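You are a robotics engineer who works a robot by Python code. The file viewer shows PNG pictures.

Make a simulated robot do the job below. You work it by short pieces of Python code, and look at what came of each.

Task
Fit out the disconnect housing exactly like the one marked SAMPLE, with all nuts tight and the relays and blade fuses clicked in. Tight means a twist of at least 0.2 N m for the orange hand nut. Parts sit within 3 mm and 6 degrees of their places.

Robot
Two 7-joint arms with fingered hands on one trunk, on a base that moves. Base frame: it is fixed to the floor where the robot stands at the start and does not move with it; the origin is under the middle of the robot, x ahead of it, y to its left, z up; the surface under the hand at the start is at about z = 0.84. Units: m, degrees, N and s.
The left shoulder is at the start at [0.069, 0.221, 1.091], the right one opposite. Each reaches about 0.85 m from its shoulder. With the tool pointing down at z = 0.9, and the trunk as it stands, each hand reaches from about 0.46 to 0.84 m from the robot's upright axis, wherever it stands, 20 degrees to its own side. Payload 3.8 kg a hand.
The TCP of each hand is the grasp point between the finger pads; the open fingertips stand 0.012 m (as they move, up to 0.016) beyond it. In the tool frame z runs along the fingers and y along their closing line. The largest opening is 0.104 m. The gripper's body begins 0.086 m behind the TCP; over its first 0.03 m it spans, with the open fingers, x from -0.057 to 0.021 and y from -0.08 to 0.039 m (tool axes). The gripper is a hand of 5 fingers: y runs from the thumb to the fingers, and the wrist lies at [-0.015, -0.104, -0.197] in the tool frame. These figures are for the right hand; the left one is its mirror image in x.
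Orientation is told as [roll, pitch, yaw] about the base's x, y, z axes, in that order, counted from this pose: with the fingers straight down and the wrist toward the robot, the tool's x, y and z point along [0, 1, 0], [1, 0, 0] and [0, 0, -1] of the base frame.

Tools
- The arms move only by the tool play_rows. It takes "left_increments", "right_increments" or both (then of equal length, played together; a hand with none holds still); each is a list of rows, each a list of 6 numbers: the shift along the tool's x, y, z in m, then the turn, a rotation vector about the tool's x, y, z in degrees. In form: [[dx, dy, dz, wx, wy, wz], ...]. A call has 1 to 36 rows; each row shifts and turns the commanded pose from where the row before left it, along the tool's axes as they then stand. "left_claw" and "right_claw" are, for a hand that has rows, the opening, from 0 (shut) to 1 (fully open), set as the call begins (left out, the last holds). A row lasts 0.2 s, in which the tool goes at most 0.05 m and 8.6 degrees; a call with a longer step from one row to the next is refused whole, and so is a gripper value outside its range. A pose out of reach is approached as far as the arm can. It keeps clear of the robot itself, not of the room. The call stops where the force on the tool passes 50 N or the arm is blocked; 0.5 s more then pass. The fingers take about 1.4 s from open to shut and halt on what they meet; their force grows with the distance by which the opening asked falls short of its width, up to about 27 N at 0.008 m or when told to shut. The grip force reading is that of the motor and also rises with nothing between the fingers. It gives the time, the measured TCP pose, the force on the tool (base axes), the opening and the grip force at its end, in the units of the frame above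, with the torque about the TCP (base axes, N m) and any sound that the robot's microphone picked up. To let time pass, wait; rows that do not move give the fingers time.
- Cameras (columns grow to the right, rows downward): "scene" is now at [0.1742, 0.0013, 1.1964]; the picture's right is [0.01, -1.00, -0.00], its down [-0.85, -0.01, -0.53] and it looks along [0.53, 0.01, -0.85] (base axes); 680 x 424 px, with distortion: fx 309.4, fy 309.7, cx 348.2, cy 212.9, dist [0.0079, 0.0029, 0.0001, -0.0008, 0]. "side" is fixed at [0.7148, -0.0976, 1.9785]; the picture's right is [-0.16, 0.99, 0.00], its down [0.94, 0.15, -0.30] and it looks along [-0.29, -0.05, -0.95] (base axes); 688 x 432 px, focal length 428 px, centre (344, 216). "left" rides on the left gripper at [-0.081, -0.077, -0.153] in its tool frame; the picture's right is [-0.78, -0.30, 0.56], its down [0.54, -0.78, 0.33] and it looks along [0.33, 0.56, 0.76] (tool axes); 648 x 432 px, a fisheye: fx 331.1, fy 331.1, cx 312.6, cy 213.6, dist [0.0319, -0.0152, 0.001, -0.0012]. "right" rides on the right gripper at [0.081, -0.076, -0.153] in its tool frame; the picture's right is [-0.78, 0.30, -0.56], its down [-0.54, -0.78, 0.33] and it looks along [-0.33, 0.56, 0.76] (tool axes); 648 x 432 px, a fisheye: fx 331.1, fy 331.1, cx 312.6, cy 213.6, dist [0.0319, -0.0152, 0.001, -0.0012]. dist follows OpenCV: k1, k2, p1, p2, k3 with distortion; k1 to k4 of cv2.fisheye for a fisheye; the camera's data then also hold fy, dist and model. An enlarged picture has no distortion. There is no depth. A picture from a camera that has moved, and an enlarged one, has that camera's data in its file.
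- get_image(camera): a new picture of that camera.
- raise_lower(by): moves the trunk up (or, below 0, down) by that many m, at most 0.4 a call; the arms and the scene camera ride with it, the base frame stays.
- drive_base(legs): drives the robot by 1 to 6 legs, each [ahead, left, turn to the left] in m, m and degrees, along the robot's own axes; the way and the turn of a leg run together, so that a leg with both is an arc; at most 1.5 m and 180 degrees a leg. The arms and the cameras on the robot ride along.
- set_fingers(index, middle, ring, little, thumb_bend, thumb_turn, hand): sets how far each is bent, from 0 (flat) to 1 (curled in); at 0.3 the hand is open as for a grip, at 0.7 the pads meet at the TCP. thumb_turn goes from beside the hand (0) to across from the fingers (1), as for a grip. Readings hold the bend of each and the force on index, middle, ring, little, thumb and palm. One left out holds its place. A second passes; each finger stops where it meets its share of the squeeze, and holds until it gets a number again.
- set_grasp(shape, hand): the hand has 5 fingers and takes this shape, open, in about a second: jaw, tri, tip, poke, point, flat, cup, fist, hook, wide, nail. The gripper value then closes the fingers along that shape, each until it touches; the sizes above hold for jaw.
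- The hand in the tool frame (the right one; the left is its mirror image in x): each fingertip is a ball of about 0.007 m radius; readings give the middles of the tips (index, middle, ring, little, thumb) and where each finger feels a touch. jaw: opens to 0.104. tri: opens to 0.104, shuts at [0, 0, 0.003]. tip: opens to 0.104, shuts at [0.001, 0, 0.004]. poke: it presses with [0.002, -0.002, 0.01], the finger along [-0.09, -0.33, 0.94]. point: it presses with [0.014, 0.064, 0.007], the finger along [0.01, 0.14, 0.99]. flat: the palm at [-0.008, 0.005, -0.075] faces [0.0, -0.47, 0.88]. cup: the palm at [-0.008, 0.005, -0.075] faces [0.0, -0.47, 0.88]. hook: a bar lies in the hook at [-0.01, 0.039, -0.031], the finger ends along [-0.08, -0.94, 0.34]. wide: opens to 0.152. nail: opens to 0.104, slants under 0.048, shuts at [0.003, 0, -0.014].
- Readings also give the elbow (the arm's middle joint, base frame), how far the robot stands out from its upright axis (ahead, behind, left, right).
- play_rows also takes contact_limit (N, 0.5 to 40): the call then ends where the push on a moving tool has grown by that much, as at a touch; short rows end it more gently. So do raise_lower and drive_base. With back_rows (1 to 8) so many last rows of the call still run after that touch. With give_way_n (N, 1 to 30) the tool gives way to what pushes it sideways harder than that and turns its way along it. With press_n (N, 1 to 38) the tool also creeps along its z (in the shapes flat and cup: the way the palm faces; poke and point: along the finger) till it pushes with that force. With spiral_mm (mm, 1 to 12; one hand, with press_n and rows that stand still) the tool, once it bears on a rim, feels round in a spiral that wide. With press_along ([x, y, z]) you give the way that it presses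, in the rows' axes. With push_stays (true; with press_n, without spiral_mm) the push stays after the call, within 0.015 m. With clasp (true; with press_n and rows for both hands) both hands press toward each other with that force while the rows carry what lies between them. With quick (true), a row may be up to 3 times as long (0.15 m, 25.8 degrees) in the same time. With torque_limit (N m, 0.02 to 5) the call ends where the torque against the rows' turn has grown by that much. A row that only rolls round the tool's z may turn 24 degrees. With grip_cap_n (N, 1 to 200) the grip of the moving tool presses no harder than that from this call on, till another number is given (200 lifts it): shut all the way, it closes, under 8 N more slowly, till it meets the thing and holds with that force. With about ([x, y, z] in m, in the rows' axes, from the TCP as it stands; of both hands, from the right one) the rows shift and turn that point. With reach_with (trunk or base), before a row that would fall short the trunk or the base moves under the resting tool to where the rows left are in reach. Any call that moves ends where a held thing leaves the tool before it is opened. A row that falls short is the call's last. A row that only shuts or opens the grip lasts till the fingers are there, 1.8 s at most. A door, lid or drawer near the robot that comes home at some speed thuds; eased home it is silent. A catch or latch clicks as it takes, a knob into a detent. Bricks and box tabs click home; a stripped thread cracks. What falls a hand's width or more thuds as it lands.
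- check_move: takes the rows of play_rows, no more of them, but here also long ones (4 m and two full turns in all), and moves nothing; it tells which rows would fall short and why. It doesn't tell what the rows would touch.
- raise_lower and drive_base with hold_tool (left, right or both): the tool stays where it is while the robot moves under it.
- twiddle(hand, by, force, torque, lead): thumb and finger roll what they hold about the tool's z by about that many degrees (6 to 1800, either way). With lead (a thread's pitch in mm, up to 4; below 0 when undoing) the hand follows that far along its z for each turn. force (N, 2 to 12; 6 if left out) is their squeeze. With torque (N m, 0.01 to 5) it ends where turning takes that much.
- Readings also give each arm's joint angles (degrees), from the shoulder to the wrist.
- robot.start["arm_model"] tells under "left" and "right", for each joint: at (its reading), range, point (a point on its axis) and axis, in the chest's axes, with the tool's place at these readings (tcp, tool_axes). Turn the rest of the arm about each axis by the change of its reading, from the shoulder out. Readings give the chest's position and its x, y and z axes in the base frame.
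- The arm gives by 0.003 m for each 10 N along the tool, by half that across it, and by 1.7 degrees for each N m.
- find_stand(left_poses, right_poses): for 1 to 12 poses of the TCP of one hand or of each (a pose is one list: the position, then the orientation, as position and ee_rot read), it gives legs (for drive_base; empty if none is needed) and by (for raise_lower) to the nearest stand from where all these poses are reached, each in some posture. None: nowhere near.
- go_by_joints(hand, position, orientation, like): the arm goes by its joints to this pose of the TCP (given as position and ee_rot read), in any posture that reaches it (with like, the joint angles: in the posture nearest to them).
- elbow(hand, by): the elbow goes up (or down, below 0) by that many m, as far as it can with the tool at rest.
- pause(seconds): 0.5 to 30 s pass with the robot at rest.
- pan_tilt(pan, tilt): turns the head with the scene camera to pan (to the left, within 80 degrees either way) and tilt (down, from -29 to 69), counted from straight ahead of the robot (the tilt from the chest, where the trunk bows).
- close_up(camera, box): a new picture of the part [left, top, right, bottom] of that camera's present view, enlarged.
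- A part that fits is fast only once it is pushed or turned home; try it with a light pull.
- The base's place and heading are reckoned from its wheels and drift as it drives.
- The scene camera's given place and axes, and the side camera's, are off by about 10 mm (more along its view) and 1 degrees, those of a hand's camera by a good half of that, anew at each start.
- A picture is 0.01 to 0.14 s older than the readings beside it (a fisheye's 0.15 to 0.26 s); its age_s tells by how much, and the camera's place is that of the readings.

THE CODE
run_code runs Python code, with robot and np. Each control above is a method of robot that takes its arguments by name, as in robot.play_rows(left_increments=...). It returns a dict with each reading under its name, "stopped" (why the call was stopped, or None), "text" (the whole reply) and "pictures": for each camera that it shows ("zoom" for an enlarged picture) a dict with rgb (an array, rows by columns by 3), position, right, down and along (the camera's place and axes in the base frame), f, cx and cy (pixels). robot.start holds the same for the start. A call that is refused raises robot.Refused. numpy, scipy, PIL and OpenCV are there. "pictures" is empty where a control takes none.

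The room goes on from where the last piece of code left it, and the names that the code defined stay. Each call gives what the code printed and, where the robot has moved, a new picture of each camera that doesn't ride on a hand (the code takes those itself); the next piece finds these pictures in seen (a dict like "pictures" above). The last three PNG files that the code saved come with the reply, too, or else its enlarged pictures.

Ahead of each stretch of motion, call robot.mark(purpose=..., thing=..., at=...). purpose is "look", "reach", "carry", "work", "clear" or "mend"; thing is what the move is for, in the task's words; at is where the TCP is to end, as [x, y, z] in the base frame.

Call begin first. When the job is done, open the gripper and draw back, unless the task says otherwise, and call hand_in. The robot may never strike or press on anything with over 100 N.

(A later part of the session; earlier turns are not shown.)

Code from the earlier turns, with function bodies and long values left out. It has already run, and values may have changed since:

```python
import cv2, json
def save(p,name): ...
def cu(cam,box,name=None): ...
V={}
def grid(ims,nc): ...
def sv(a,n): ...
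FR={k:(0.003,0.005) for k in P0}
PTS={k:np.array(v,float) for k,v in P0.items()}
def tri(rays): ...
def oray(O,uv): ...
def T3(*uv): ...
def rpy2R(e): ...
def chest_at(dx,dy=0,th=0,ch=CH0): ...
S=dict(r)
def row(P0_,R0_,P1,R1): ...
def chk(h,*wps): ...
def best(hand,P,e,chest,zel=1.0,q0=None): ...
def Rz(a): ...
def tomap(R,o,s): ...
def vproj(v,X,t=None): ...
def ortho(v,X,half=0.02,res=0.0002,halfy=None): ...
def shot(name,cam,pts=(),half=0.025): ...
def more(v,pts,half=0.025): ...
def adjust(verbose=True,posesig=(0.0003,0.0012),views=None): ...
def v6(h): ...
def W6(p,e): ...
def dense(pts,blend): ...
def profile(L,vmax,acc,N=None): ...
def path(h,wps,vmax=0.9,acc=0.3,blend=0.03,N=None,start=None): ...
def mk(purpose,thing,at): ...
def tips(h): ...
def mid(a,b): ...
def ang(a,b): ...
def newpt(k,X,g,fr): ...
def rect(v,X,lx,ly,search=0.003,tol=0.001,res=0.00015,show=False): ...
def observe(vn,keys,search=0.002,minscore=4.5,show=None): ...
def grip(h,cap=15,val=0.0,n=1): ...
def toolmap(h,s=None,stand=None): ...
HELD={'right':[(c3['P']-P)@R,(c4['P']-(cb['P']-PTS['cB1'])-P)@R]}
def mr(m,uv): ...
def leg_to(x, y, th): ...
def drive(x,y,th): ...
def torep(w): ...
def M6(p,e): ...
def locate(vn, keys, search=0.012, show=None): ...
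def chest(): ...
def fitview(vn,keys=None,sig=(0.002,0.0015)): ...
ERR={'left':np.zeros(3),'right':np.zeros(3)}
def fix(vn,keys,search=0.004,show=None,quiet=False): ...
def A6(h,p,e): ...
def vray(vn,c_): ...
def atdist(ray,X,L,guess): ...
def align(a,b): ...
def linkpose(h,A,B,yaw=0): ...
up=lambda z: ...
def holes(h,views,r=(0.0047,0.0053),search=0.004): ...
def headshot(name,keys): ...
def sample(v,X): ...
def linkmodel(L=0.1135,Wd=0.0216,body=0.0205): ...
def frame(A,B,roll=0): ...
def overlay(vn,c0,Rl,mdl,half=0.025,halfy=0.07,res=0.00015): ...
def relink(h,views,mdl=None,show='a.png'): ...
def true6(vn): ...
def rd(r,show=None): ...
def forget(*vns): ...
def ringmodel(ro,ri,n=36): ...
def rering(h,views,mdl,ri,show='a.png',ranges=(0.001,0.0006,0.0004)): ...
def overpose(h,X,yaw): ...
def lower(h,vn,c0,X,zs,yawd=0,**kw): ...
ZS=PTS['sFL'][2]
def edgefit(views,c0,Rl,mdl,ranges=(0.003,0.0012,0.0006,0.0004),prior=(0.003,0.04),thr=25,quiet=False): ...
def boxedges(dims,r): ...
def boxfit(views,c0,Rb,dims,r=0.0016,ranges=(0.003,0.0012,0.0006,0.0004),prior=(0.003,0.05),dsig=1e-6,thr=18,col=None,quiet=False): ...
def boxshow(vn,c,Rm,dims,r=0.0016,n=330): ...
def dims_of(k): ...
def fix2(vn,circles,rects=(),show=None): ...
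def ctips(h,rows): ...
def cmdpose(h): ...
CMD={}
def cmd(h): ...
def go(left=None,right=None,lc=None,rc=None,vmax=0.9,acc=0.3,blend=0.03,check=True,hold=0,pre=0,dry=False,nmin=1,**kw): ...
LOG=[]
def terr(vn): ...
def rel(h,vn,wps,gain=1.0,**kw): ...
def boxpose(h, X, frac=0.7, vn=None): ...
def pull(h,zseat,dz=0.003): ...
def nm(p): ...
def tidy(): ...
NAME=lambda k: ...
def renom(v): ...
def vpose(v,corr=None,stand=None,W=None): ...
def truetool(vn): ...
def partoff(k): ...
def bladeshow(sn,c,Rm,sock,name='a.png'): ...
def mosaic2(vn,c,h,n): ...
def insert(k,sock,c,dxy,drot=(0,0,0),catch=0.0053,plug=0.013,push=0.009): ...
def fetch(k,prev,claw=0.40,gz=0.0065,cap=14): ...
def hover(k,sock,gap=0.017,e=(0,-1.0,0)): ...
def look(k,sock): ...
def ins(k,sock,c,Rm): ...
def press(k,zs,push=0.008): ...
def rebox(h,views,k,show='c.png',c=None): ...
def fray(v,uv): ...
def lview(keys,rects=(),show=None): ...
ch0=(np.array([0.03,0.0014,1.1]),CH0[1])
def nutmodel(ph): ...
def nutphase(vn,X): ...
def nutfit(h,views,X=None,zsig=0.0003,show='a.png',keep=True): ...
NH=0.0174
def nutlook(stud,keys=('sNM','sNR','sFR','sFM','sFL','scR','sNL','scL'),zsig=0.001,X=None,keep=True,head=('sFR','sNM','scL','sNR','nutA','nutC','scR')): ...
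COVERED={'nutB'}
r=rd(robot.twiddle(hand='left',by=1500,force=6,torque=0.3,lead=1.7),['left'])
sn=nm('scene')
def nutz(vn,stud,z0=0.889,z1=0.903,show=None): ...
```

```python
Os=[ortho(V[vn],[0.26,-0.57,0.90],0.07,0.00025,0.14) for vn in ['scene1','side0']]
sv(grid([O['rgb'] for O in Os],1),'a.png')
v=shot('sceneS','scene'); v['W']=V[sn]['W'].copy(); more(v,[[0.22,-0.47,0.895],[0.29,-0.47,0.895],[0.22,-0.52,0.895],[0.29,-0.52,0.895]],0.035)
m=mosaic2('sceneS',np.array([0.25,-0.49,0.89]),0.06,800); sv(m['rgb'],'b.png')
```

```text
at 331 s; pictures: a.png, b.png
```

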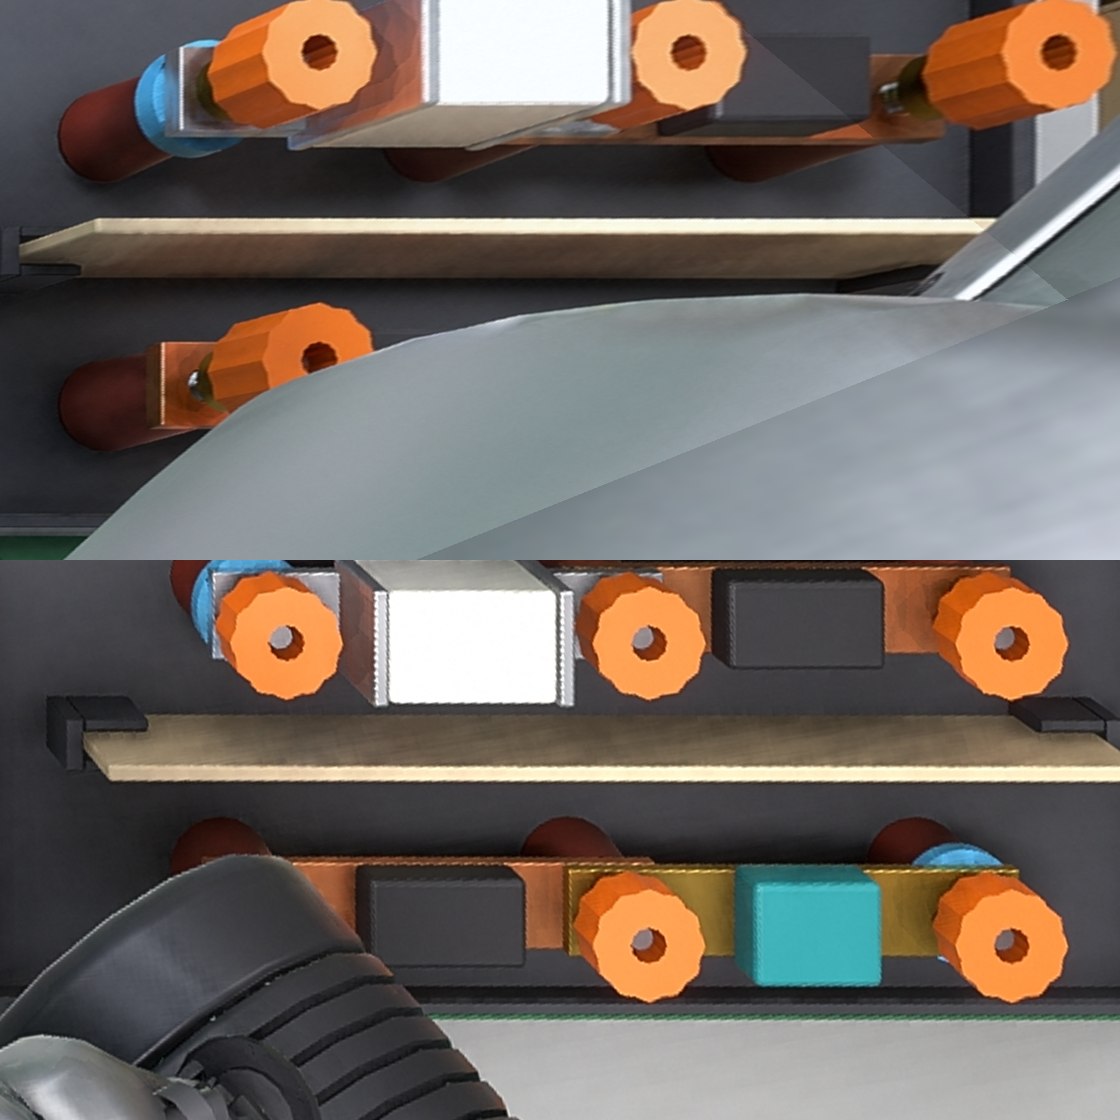

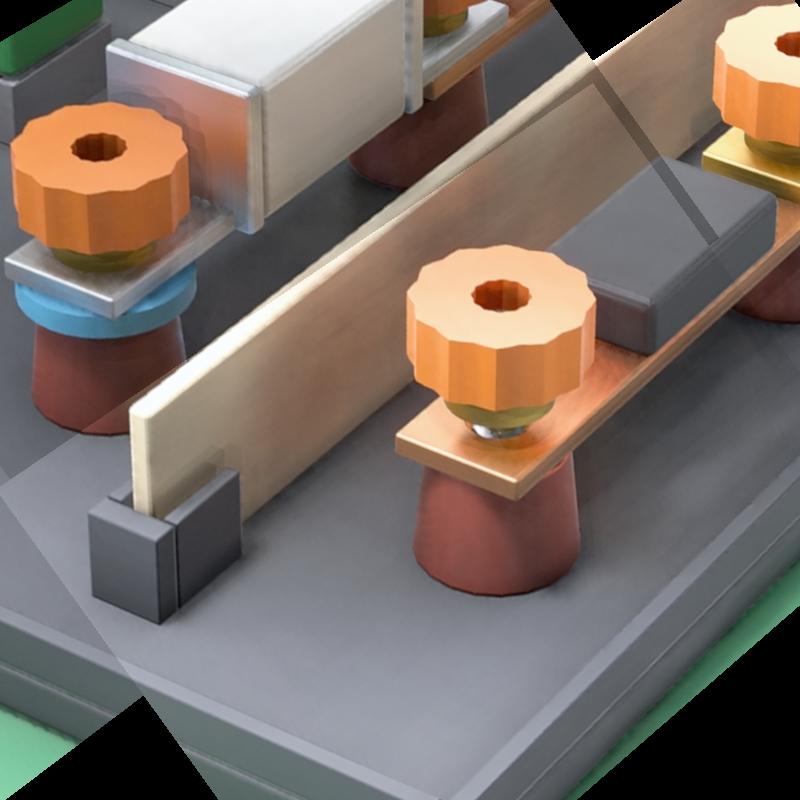

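```python
def T2(u0,u1): return tri([oray(Os[0],u0),oray(Os[1],(u1[0],u1[1]-560))])
nFL=T2((319,52),(287,642)); nFM=T2((688,52),(649,642)); nFR=T2((1058,52),(1011,642)); print(nFL,nFM,nFR)
print('white corner',T2((180,131),(214,657)),T2((180,46),(214,574)))
print('divider top L',T2((97,232),(108,780)))
# stud top seen in the side view inside the hole
o,d=oray(Os[1],(281,637-560)); X=nFL[0]; t=np.linalg.lstsq(np.c_[d[:2]],(X-o)[:2],rcond=None)[0][0]; print('stud top',o+t*d)
o,d=m['ray']((515,482)); print('copper corner on its plane:',[(z,(o+d*(z-o[2])/d[2]).round(4)) for z in (0.882,0.884,0.886)], 'expected xy',nFL[0][:2]+[-0.075-0.0109,0.012])
```

```text
(array([ 0.3127, -0.4986,  0.9086]), [np.float64(0.04), np.float64(0.04)]) (array([ 0.3127, -0.5884,  0.9086]), [np.float64(0.06), np.float64(0.06)]) (array([ 0.3126, -0.6782,  0.9087]), [np.float64(0.13), np.float64(0.13)])
white corner (array([ 0.3019, -0.4872,  0.8898]), [np.float64(0.04), np.float64(0.04)]) (array([ 0.3233, -0.4867,  0.8905]), [np.float64(0.26), np.float64(0.26)])
divider top L (array([ 0.2734, -0.4583,  0.8963]), [np.float64(0.1), np.float64(0.1)])
stud top [ 0.3125 -0.4985  0.9048]
copper corner on its plane: [(0.882, array([ 0.2301, -0.4914,  0.882 ])), (0.884, array([ 0.2286, -0.489 ,  0.884 ])), (0.886, array([ 0.2272, -0.4867,  0.886 ]))] expected xy [ 0.2268 -0.4866]
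at 331 s; pictures: none, as the robot has not moved
```

```python
ZN=0.8967; X=np.r_[PTS['sNL'][:2],ZN]
mk('mend','orange hand nut',X-up(0.002))
p=cmd('left').copy(); a=p+[0.001,0.002,0.022,0,0,0]
go(left=[a],vmax=0.3,acc=0.15)
b=M6(X+up(0.022),0); b[5]+=360; c_=M6(X+up(0.016),0); c_[5]+=360
go(left=[b,c_],lc=0.40,hold=2,blend=0.002); CMD[(S['t'],'left')][5]-=360
vn=lview(['sNM','sNR','sFR','sFM','sFL']); terr(vn); z,ph,im=nutz(vn,'sNL',show='a.png')
```

```text
STOPPED: stopped in row 3 (left hand): the held thing left the tool; the commanded pose is now the measured one
l t 332.7 [0.2277, -0.0506, 0.914] [0.3, -0.6, 174.0] F [-0.5, -0.5, -0.4] w 0.0 ff [0.0, 0.0, 0.0, 0.0, 0.0, 0.0] q [ 107   19  -93   81  127 -109 -119] el [0.15 0.2  1.12]
  > left_mean force: [0.09, -0.25, -0.22]
l t 339.0 [0.2201, -0.0673, 0.9135] [0.0, 0.1, 0.3] F [0.4, -0.7, 0.2] w 0.0399 ff [0.0, 0.0, 0.0, 0.0, 0.0, 0.0] q [ 130   32 -109  132   68  -78  104] el [0.1  0.26 1.2 ]
l92 n ['sNM', 'sNR', 'sFR', 'sFM', 'sFL'] worst 0.10 true-read mm [-2.2 -0.6  0.7] rot [ 0.09 -0.01 -0.07] true [ 0.216  -0.0687  0.9142  0.0854  0.0913 -0.0236]
  true-cmd mm [-2.  -0.1  1.5] deg [ 0.09  0.09 -0.02]
l92 sNL nut top 0.8966 phase 12 score 57.2
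at 339 s; pictures: scene, side, b.png, a.png
```

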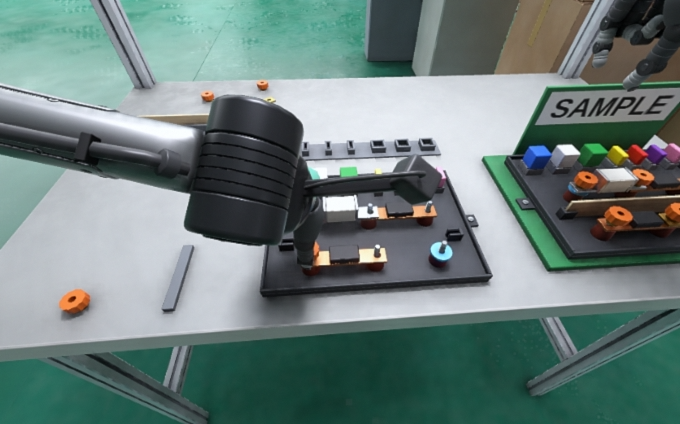

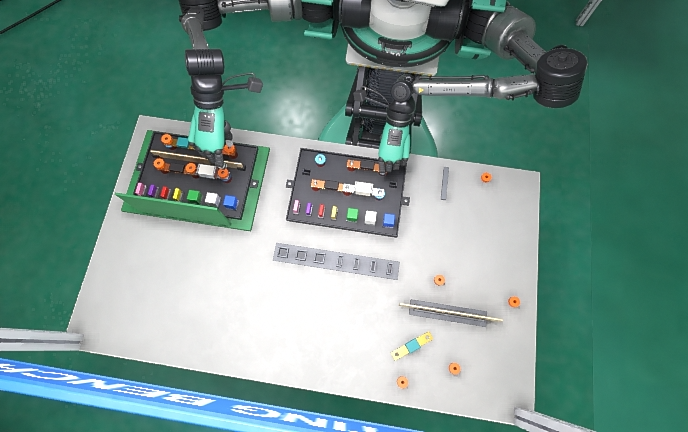

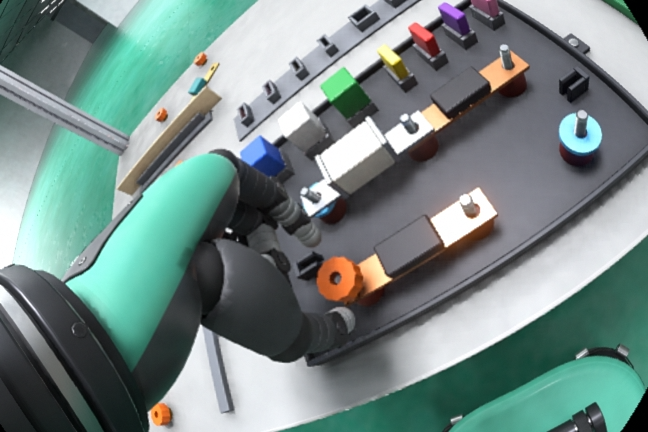

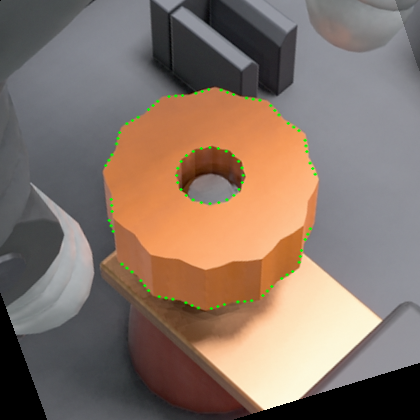

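```python
mk('work','orange hand nut',X-up(0.002))
rel('left',vn,[W6(X-up(0.002),0)],gain=0.8,vmax=0.2,acc=0.08,hold=1); forget(vn)
grip('left',200); print('T',S['left_ft_torque'])
def phase(stud):
    vn=nm('l'); v=shot(vn,'left'); fix2(vn,[k for k in('sNM','sNR','sFR','sFM','sFL','scR','sNL','scL') if k not in COVERED and k!=stud]); forget(vn)
    z,ph,im=nutz(vn,stud,0.894,0.902,show='a.png'); ph2=nutphase(vn,np.r_[PTS[stud][:2],z])%30; print('phase %.1f'%ph2); return z,ph2
phase('sNL')
def turn(deg,step=3.,lim=0.26,hold=0):
    n=int(round(abs(deg)/step)); r=robot.play_rows(left_increments=[[0,0,0,0,0,float(np.sign(deg)*step)]]*n+[[0.]*6]*hold,torque_limit=lim); rd(r,['left']); print('T',S['left_ft_torque'],tips('left')[[0,4]].tolist()); return r
turn(30,2.5); phase('sNL')
```

```text
true-cmd mm [-2.  -0.1  1.5] deg [ 0.09  0.09 -0.02]
l t 340.3 [0.2204, -0.0679, 0.8947] [0.0, 0.0, 0.2] F [0.9, -0.2, 0.0] w 0.0399 ff [0.0, 0.0, 0.0, 0.0, 0.1, 0.0] q [ 129   31 -112  132   65  -76  105] el [0.11 0.26 1.2 ]
  > left_mean force: [-0.1, -0.15, 0.02]
  > left_touch: [[-0.0006, 0.0119, 0.0036], -, -, -, [0.0002, -0.0141, 0.003]]
l t 341.8 [0.2214, -0.0681, 0.8937] [-0.1, 0.0, 0.0] F [-0.5, -1.0, 0.1] w 0.0168 ff [26.5, 0.0, 0.0, 0.0, 26.3, 0.0] q [ 129   31 -112  132   65  -76  105] el [0.11 0.26 1.2 ]
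[[0.0, 0.0157, 0.0039], [0.0097, -0.0044, -0.0514], [0.0008, -0.0188, 0.0032]] 26.8
T [0.01, -0.05, -0.07]
l93 n ['sNM', 'sNR', 'sFR', 'sFM', 'sFL', 'scR'] worst 0.09 true-read mm [-0.9  0.8  0.5] rot [0.17 0.03 0.1 ] true [ 0.2187 -0.0682  0.8942  0.0738  0.0302 -0.1538]
l93 sNL nut top 0.8968 phase 12 score 49.4
phase 11.3
STOPPED: stopped in row 12 (left hand): the torque grew by the amount asked; the commanded pose is now the measured one
  > left_touch: [[-0.001, 0.0122, 0.0037], -, -, -, [-0.0018, -0.0131, 0.0036]]
l t 345.8 [0.2213, -0.0681, 0.8933] [0.1, -0.2, -27.2] F [0.8, 0.4, -0.1] w 0.0167 ff [28.6, 0.0, 0.0, 0.0, 27.6, 0.0] q [ 128   42 -114  134   62  -58   76] el [0.09 0.31 1.19]
T [0.01, -0.01, 0.26] [[0.0, 0.0162, 0.0044], [-0.0017, -0.0184, 0.0028]]
l94 n ['sNM', 'sNR', 'sFR', 'sFM'] worst 0.07 true-read mm [-1.3  1.2  1.1] rot [ 0.06  0.01 -0.16] true [  0.2182  -0.0678   0.8944   0.148   -0.1642 -27.6074]
l94 sNL nut top 0.8966 phase 3 score 46.0
phase 2.0
at 346 s; pictures: scene, side, a.png
```

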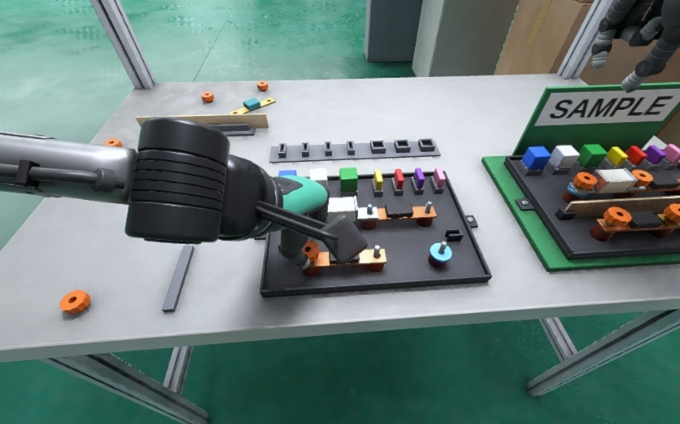

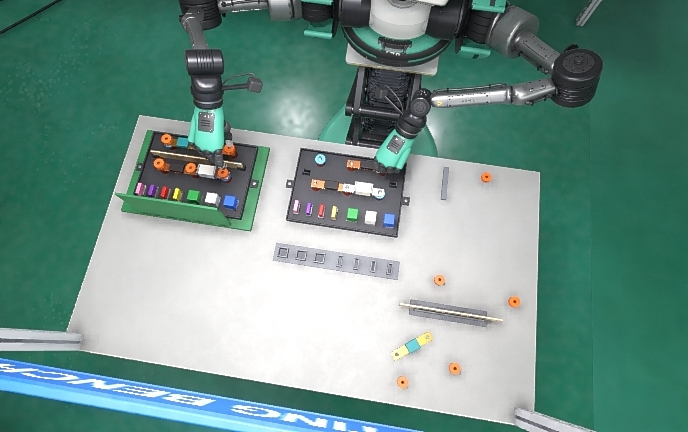

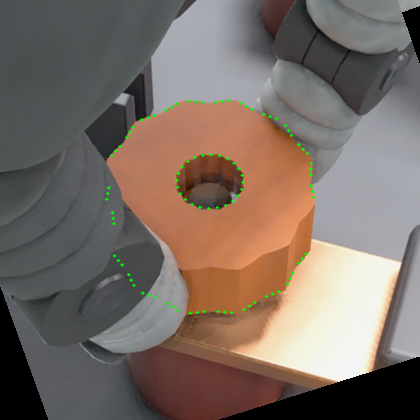

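```python
import inspect
p=robot.get_image(camera='side')['pictures']['side']; save(p,'a.png')
p=robot.get_image(camera='scene')['pictures']['scene']; save(p,'b.png')
p=robot.get_image(camera='left')['pictures']['left']; save(p,'c.png')
```

```text
at 346 s; pictures: a.png, b.png, c.png
```

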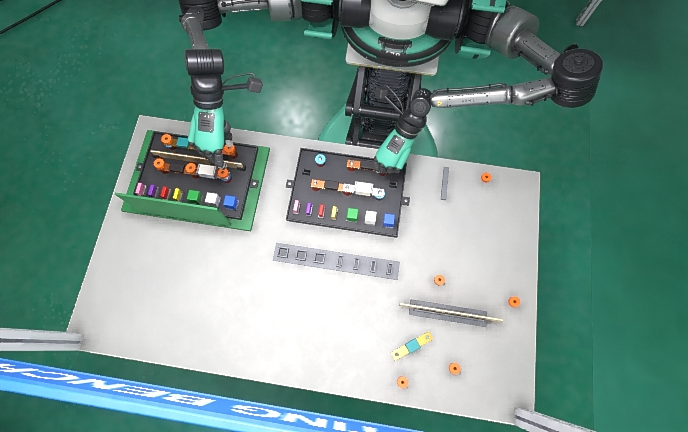

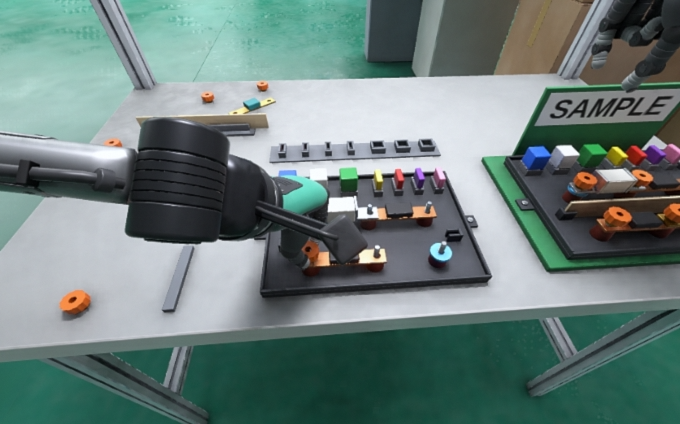

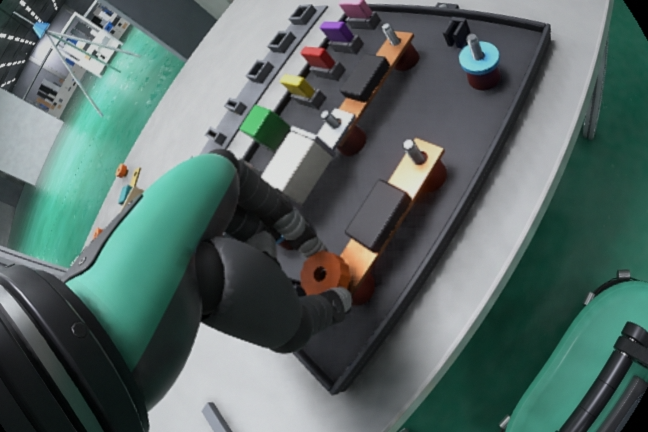

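```python
mk('work','orange hand nut',S['left_position'])
r=robot.pause(seconds=0.5); print(r['text'][:1200]); rd(r)
```

```text
t: 346.3
left_position: [0.2214, -0.0681, 0.8935]
left_ee_rot: [0.1, -0.2, -27.3]
left_ft_force: [0.4, -0.6, -0.6]
left_mean force: [-0.28, -0.24, 0.16]
left_ft_torque: [-0.01, -0.06, 0.26]
left_width: 0.0167
left_gripper_force: 27.6
left_shape: tip
left_bend: [0.63, 1.0, 1.0, 1.0, 0.61, 1.0]
left_finger forces: [27.7, 0.0, 0.0, 0.1, 27.7, 0.0]
left_fingertips: [[0.0, 0.0162, 0.0044], [0.0077, -0.003, -0.0588], [0.025, -0.0034, -0.0664], [0.0365, -0.0065, -0.0696], [-0.0017, -0.0184, 0.0028]]
left_touch: [[-0.0011, 0.0114, 0.0041], -, -, -, [-0.0023, -0.0139, 0.0039]]
left_joint angles: [128.2, 41.6, -114.3, 133.5, 62.4, -57.5, 75.5]
left_elbow: [0.0854, 0.3055, 1.1853]
right_position: [0.3299, -0.4401, 1.069]
right_ee_rot: [0.2, 0.0, 0.3]
right_ft_force: [0.5, 0.5, -0.6]
right_mean force: [-0.02, 0.42, -0.17]
right_ft_torque: [0.0, 0.0, 0.01]
right_width: 0.0405
right_gripper_force: 0.0
right_shape: tip
right_bend: [0.53, 0.93, 0.95, 0.96, 0.54, 1.0]
right_finger forces: [0.0, 0.0, 0.1, 0.0, 0.1, 0.0]
right_fingertips: [[-0.0003, 0.0276, 0.0037], [-0.0079, -0.0036, -0.0471], [-0.0252, -0.0073, -0.0548], [-0.0371, -0.0082, -0.0624], [-0.0004, -0.0289, 0.003]]
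right_joint angles: [1
at 346 s; pictures: scene, side
```

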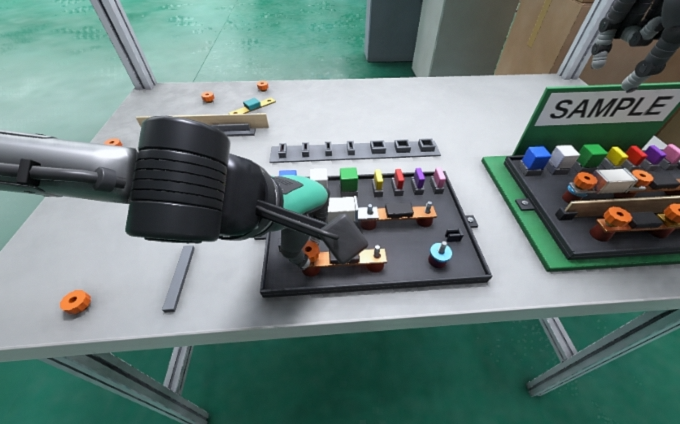

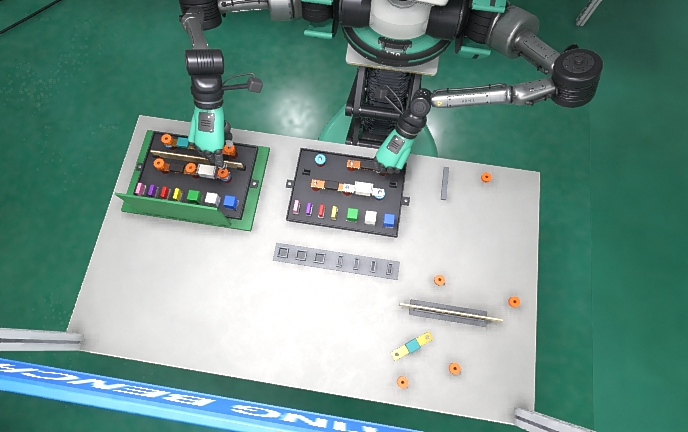

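```python
print(FR); print(HELD, ERR, LOG[-4:])
chB=chest_at(-0.207,-0.089,0,ch=ch0); print(chB, ch0)
for k,yaws in (('nutC',(-10,0,15,30)),('nutD',(0,10,20,30)),('nutA',(-90,-70,-50,-30)),('sFL',(-35,0,15,30)),('sNM',(-35,0,15,30)),('sNR',(-35,0,15,30))):
    for y in yaws:
        q,m,el=best('left',PTS[k],y,chB); print(k,y,np.round(q).astype(int),'margin %.0f'%m,np.round(el,2))
```

```text
{'nutA': (0.004, 0.0046), 'nutB': (0.004, 0.0046), 'nutC': (0.004, 0.0046), 'nutD': (0.004, 0.0046), 'nutE': (0.004, 0.0046), 'nutF': (0.004, 0.0046), 'w1': (0.012, 0.016), 'w2': (0.012, 0.016), 'cA1': (0.0047, 0.0053), 'cA2': (0.0047, 0.0053), 't1': (0.0047, 0.0053), 't2': (0.0047, 0.0053), 'cB1': (0.0047, 0.0053), 'cB2': (0.0047, 0.0053), 'wh1': (0.0047, 0.0053), 'wh2': (0.0047, 0.0053), 'scL': (0.004, 0.0046), 'sFL': (0.0029, 0.0035), 'sFM': (0.0029, 0.0035), 'sFR': (0.0029, 0.0035), 'sNL': (0.0029, 0.0035), 'sNM': (0.0029, 0.0035), 'sNR': (0.0029, 0.0035), 'scR': (0.004, 0.0046), 'wh3': (0.0047, 0.0053), 'wh4': (0.0047, 0.0053), 'kA': ('r', 0.029, 0.029), 'kB': ('r', 0.029, 0.029), 'kC': ('r', 0.029, 0.029), 'k1': ('r', 0.033, 0.015), 'k2': ('r', 0.033, 0.015), 'k3': ('r', 0.033, 0.015), 'k4': ('r', 0.033, 0.015), 'red': ('r', 0.03, 0.01), 'pink': ('r', 0.03, 0.01), 'yellow': ('r', 0.03, 0.01), 'purple': ('r', 0.03, 0.01), 'blue': ('r', 0.028, 0.028), 'green': ('r', 0.028, 0.028), 'white': ('r', 0.028, 0.028), 'iFL': (0.0102, 0.0108), 'iFM': (0.0102, 0.0108), 'iFR': (0.0102, 0.0108), 'iNL': (0.0102, 0.0108), 'iNM': (0.0102, 0.0108), 'iNR': (0.0102, 0.0108)}
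{'right': [array([-0.0011, -0.0008,  0.0057]), array([[-0.0032,  0.9999, -0.0154],
       [ 1.    ,  0.0031, -0.0038],
       [-0.0037, -0.0154, -0.9999]])], 'left': [array([ 0.0003, -0.001 , -0.0032]), array([ 0.001 , -0.0079, -1.    ])]} {'left': array([-0.0013,  0.0012,  0.0011]), 'right': array([-0.0007, -0.0011, -0.0001])} [('l87', array([-0.0014, -0.0004,  0.001 ,  0.1815,  0.1363, -0.0233])), ('l89', array([ 0.0008, -0.0012,  0.0001,  0.1924, -0.1026, -0.0387])), ('l92', array([-0.002 , -0.0001,  0.0015,  0.0854,  0.0913, -0.0236])), ('l92', array([-0.002 , -0.0001,  0.0015,  0.0854,  0.0913, -0.0236]))]
(array([-0.177 , -0.0876,  1.1   ]), array([[ 0.9785,  0.    ,  0.2061],
       [ 0.    ,  1.    ,  0.    ],
       [-0.2061,  0.    ,  0.9785]])) (array([0.03  , 0.0014, 1.1   ]), array([[ 0.9785,  0.    ,  0.2061],
       [ 0.    ,  1.    ,  0.    ],
       [-0.2061,  0.    ,  0.9785]]))
nutC -10 [ 77  34 -54  70  52 -67  18] margin 48 [0.1  0.27 1.  ]
nutC 0 [ 77  33 -55  72  45 -70  31] margin 45 [0.1  0.27 1.  ]
nutC 15 [ 78  30 -56  72  36 -77  48] margin 38 [0.11 0.26 1.  ]
nutC 30 [ 79  25 -56  68  29 -85  62] margin 30 [0.12 0.24 1.  ]
nutD 0 [ 80  36 -41  44  54 -63  -4] margin 42 [0.1  0.29 1.02]
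nutD 10 [ 79  37 -44  48  48 -63  12] margin 46 [0.1  0.29 1.02]
nutD 20 [ 79  36 -46  50  41 -66  25] margin 48 [0.1  0.29 1.02]
nutD 30 [ 80  35 -47  49  35 -69  37] margin 46 [0.1  0.28 1.02]
nutA -90 [ 13  70   5 112 108 -89 -67] margin 26 [-0.11  0.41  0.99]
nutA -70 [ -7  69  24 119 102 -78 -50] margin 25 [-0.14  0.41  0.99]
nutA -50 [-22  67  37 127  92 -69 -29] margin 17 [-0.17  0.41  1.  ]
nutA -30 [-30  64  43 135  78 -65  -4] margin 9 [-0.19  0.41  1.  ]
sFL -35 [ 77  38 -64 117  55 -77  36] margin 27 [0.09 0.29 1.  ]
sFL 0 [ 94  33 -83 117  49 -90  81] margin 25 [0.12 0.27 1.06]
sFL 15 [110  27 -98 113  59 -90 103] margin 25 [0.13 0.24 1.13]
sFL 30 [ 121   19 -109  108   71  -90  119] margin 25 [0.13 0.2  1.18]
sNM -35 [ 81  25 -72 122  47 -85  54] margin 22 [0.12 0.23 1.  ]
sNM 0 [111  15 -97 117  59 -90 104] margin 25 [0.15 0.18 1.13]
sNM 15 [ 121    8 -104  112   71  -90  120] margin 25 [0.14 0.14 1.18]
sNM 30 [  26  -23  -47  111  -48 -115   50] margin -99 [-0.05 -0.    0.84]
sNR -35 [ 82   7 -75 107  43 -87  56] margin 28 [0.14 0.14 1.  ]
sNR 0 [110  -2 -96 100  61 -91 104] margin 21 [0.15 0.09 1.13]
sNR 15 [ 117   -9 -101   94   71  -93  118] margin 14 [0.14 0.06 1.16]
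sNR 30 [  40  -23  -54   94  -30 -115   69] margin -177 [ 0.   -0.    0.87]
at 346 s; pictures: none, as the robot has not moved
```

```python
mk('work','orange hand nut',S['left_position'])
turn(5,2.5,lim=0.07,hold=0)
COVERED.add('sNL'); COVERED.add('iNL')
p=cmd('left').copy(); p1=p.copy(); p1[2]=0.945
X=PTS['nutD']; hov=M6([X[0],X[1],0.888],20)
mid_=M6([X[0]-0.02,X[1]-0.025,0.945],20)
mk('reach','orange hand nut',hov)
go(left=[p1,mid_,hov],lc=0.42,pre=2,hold=2,blend=0.03)
print(S['left_ft_torque'])
vn=lview(['nutD','nutE','nutC','nutF','t1','t2'],show='a.png'); terr(vn)
```

```text
> left_touch: [[-0.0012, 0.0119, 0.0041], -, -, -, [-0.0007, -0.0135, 0.0027]]
l t 347.2 [0.2216, -0.068, 0.8934] [0.1, -0.3, -32.4] F [-1.1, -2.7, -0.6] w 0.0166 ff [27.7, 0.0, 0.0, 0.0, 27.7, 0.1] q [ 128   43 -115  133   64  -54   69] el [0.08 0.31 1.18]
T [0.04, -0.02, 0.31] [[0.0, 0.0162, 0.0044], [-0.0006, -0.0179, 0.003]]
  > left_mean force: [0.11, -0.24, -0.55]
l t 352.4 [0.5279, 0.3173, 0.8876] [-0.2, 0.0, 20.0] F [0.5, 0.0, -0.3] w 0.0427 ff [0.1, 0.0, 0.0, 0.0, 0.0, 0.0] q [ 113   42 -116   52   87  -49   36] el [0.1  0.31 1.13]
[-0.01, 0.02, 0.0]
l95 n ['nutD', 'nutE', 't1'] worst 0.07 true-read mm [-1.1 -0.9  0.2] rot [-0.01  0.19 -0.09] true [ 0.5266  0.3142  0.8878 -0.1429  0.1816 19.6639]
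  true-cmd mm [-2.3 -1.7 -0.2] deg [-0.14  0.18 -0.34]
at 352 s; pictures: scene, side, a.png, b.png
```

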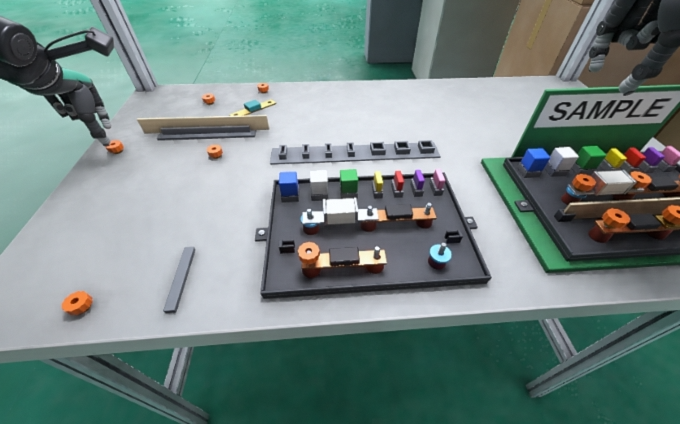

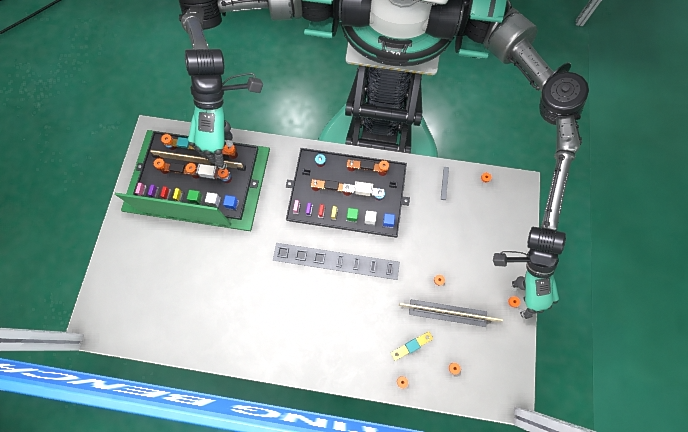

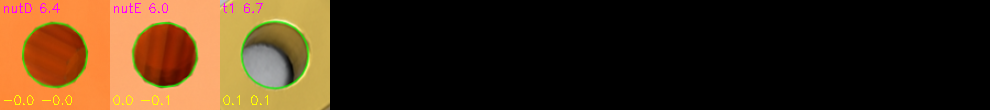

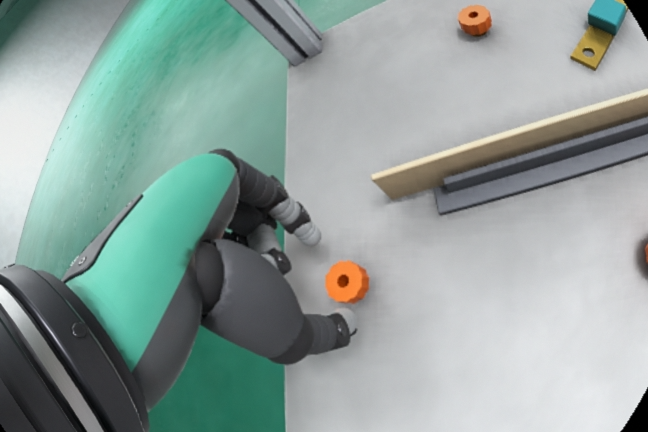

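```python
more(V[vn],[[0.5825,0.27,0.87],[0.5825,0.22,0.865]],0.03); VDIV=[vn]
def picknut(vn,k,yaw):
    X=PTS[k]; R=rpy2R([0,0,yaw]); P=np.array([X[0],X[1],0.8565])-R@np.array([0.0,-0.0007,0])
    mk('reach','orange hand nut',P)
    rel('left',vn,[W6(P+up(0.014),yaw),W6(P,yaw)],gain=0.8,vmax=0.3,acc=0.15,blend=0.006)
    grip('left',8); COVERED.add(k); HELD['left']=[np.array([0.0003,-0.0007,-0.002])]
picknut(vn,'nutD',20)
print(S['left_touch'])
```

```text
true-cmd mm [-2.3 -1.7 -0.2] deg [-0.14  0.18 -0.34]
l t 353.7 [0.5316, 0.3196, 0.8552] [0.3, 0.0, 20.5] F [-0.1, 0.8, -0.5] w 0.0427 ff [0.0, 0.1, 0.2, 0.0, 0.1, 0.0] q [ 110   41 -116   50   86  -46   38] el [0.1  0.3  1.11]
  > left_mean force: [0.04, 0.07, 0.01]
  > left_touch: [[0.0001, 0.0098, 0.0038], -, -, -, [-0.0012, -0.0166, 0.0035]]
l t 355.0 [0.5318, 0.3196, 0.8553] [0.3, 0.0, 20.5] F [-0.2, 0.4, 0.0] w 0.0206 ff [6.6, 0.1, 0.0, 0.0, 6.6, 0.0] q [ 110   41 -116   50   86  -46   38] el [0.1  0.31 1.11]
[[-0.0003, 0.0154, 0.0043], [0.0085, -0.004, -0.0488], [-0.0003, -0.0212, 0.0033]] 8.0
[[0.0001, 0.0098, 0.0038], None, None, None, [-0.0012, -0.0166, 0.0035]]
at 355 s; pictures: scene, side, 1526_zoom.png, 1527_zoom.png
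```

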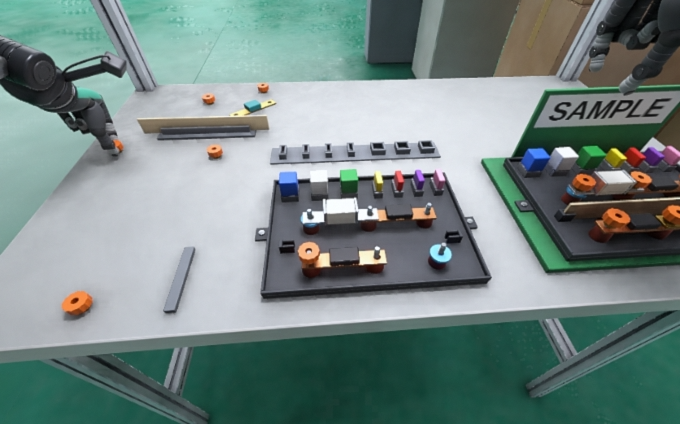

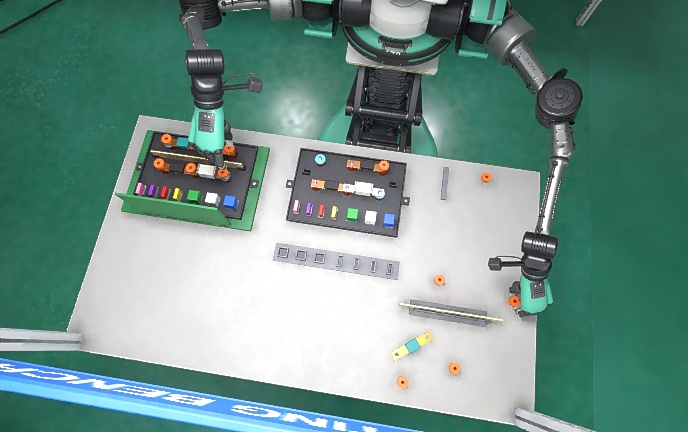

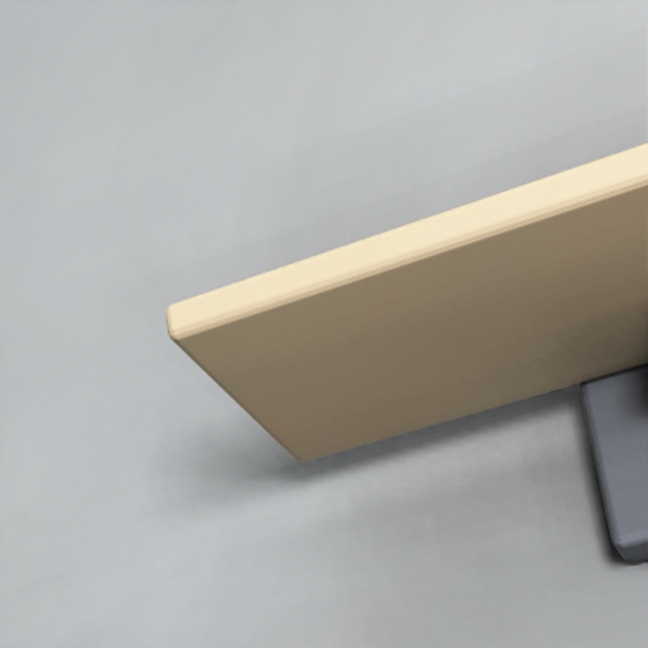

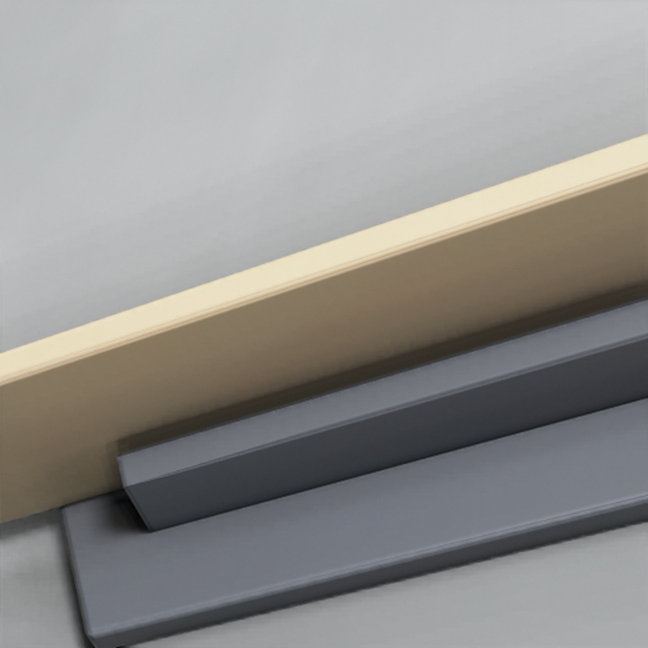

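```python
def carrynut(stud,yaw,via=(),zt=0.945):
    t=np.array([x for x in S['left_touch'] if x is not None]).mean(0); HELD['left']=[np.array([t[0],t[1],HELD['left'][0][2]])]
    p=cmd('left').copy(); p1=p.copy(); p1[2]=zt
    X=PTS[stud]+up(NH+0.006); P=overpose('left',X,yaw); hov=M6(P,yaw); h1=hov.copy(); h1[2]=zt
    mk('carry','orange hand nut',hov)
    go(left=[p1,*via,h1,hov],hold=2,blend=0.025)
HELD['left'][0][2]=-0.003
carrynut('sFL',15)
vn,c0,n0=nutlook('sFL',zsig=0.0007)
```

```text
> left_mean force: [0.02, -0.15, -0.52]
  > left_touch: [[-0.0005, 0.0112, 0.0044], -, -, -, [-0.0019, -0.0152, 0.0024]]
l t 358.7 [0.2966, -0.0675, 0.9132] [-0.1, 0.1, 15.5] F [-0.1, 0.1, -0.6] w 0.0201 ff [7.9, 0.0, 0.0, 0.1, 7.9, 0.0] q [ 130   24 -114  114   73  -78  108] el [0.12 0.22 1.22]
l96 n ['sNM', 'sFR', 'sFM'] worst 0.07 true-read mm [-1.3 -0.6  0.6] rot [-0.04  0.01 -0.03] true [ 0.2935 -0.0693  0.9138 -0.1322  0.1223 15.2191]
  true-cmd mm [-2.7 -1.9  1.1] deg [-0.13  0.12  0.22]
scene97 n 7 worst 0.06 [0. 0. 0.]
edges 121 median mm 0.09 shift [ 0.2  0.4 -0.7] [-1.47 -0.43  0.3 ]
nut top [ 0.2924 -0.0709  0.9162] tilt deg [-0.4  1.5] phase 4.5 in hand [-1.3 -1.5 -2.3]
bottom - stud [-0.5 -2.6  6.5]
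at 359 s; pictures: scene, side, b.png, a.png
```

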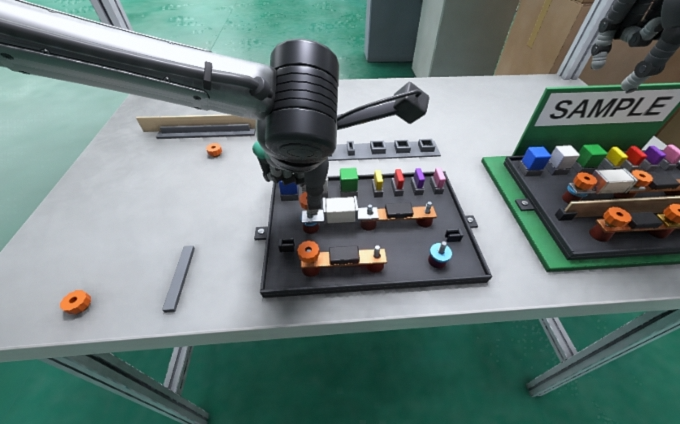

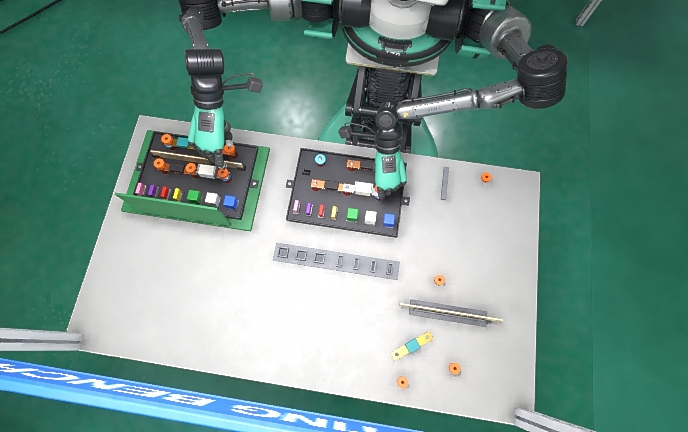

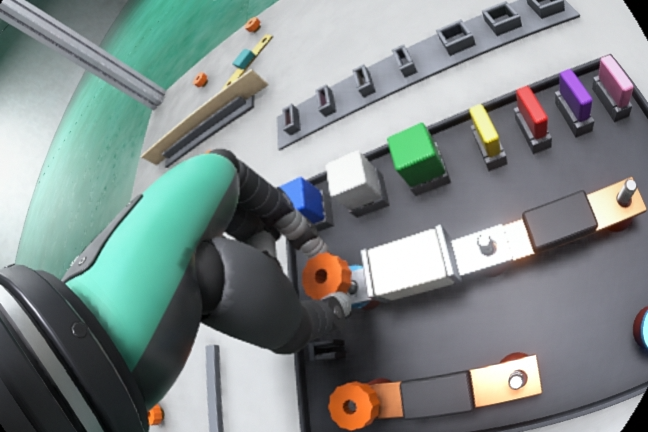

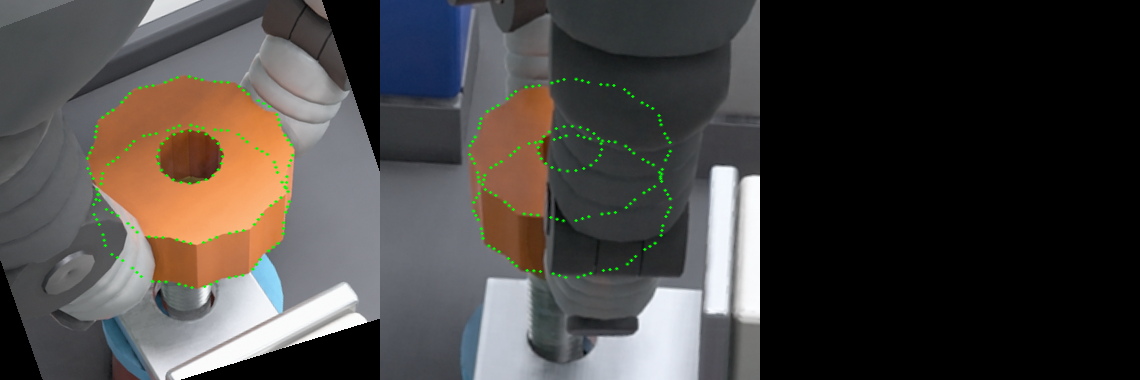

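```python
print(S['strokes'],S['fingers rolled'])
def setnut(vn,stud,yaw,gain=0.8):
    a,n=HELD['left'][0],HELD['left'][1]; R=rpy2R([0,0,yaw]); b=R@(a-0.7*NH*n); X=PTS[stud]
    def pose(ztop): P=np.r_[X[:2]-b[:2],ztop-(R@a)[2]]; return W6(P,yaw)
    mk('carry','orange hand nut',pose(0.9005))
    return rel('left',vn,[pose(ZS+NH+0.0035),pose(ZS+NH-0.001),pose(0.8992)],gain=gain,vmax=0.14,acc=0.07,blend=0.002,contact_limit=2.5,hold=2)
setnut(vn,'sFL',6)
vn,c0,n0=nutlook('sFL',zsig=0.002)
```

```text
17 620.0
  true-cmd mm [-2.7 -1.9  1.1] deg [-0.13  0.12  0.22]
STOPPED: stopped in row 11 (left hand): the force on the tool changed by as much as was asked; the commanded pose now lies on the row's line, as far along as the tool got
  > left_touch: [[-0.0008, 0.0117, 0.0041], -, -, -, [-0.0017, -0.0151, 0.003]]
l t 361.5 [0.2977, -0.0654, 0.9077] [0.0, -0.1, 6.1] F [-1.1, 0.0, 0.1] w 0.0202 ff [7.5, 0.0, 0.1, 0.1, 8.2, 0.0] q [ 130   27 -115  116   69  -72  100] el [0.11 0.24 1.21]
l98 n ['sNM', 'sFR', 'sFM'] worst 0.02 true-read mm [-1.   0.3 -1.2] rot [ 0.02 -0.    0.01] true [ 0.2948 -0.0663  0.9065  0.0187 -0.106   5.8624]
  true-cmd mm [-1.7 -1.   0.5] deg [-0.12  0.04  0.08]
scene99 n 7 worst 0.08 [-0.  -0.   0.1]
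edges 102 median mm 0.08 shift [ 0.2  0.4 -0.7] [-3.72 -2.   -1.39]
nut top [ 0.2933 -0.0674  0.9082] tilt deg [-2.   3.7] phase 25.8 in hand [-1.  -1.6 -1.6]
bottom - stud [ 0.9  0.2 -1.5]
at 362 s; pictures: scene, side, b.png, a.png
```

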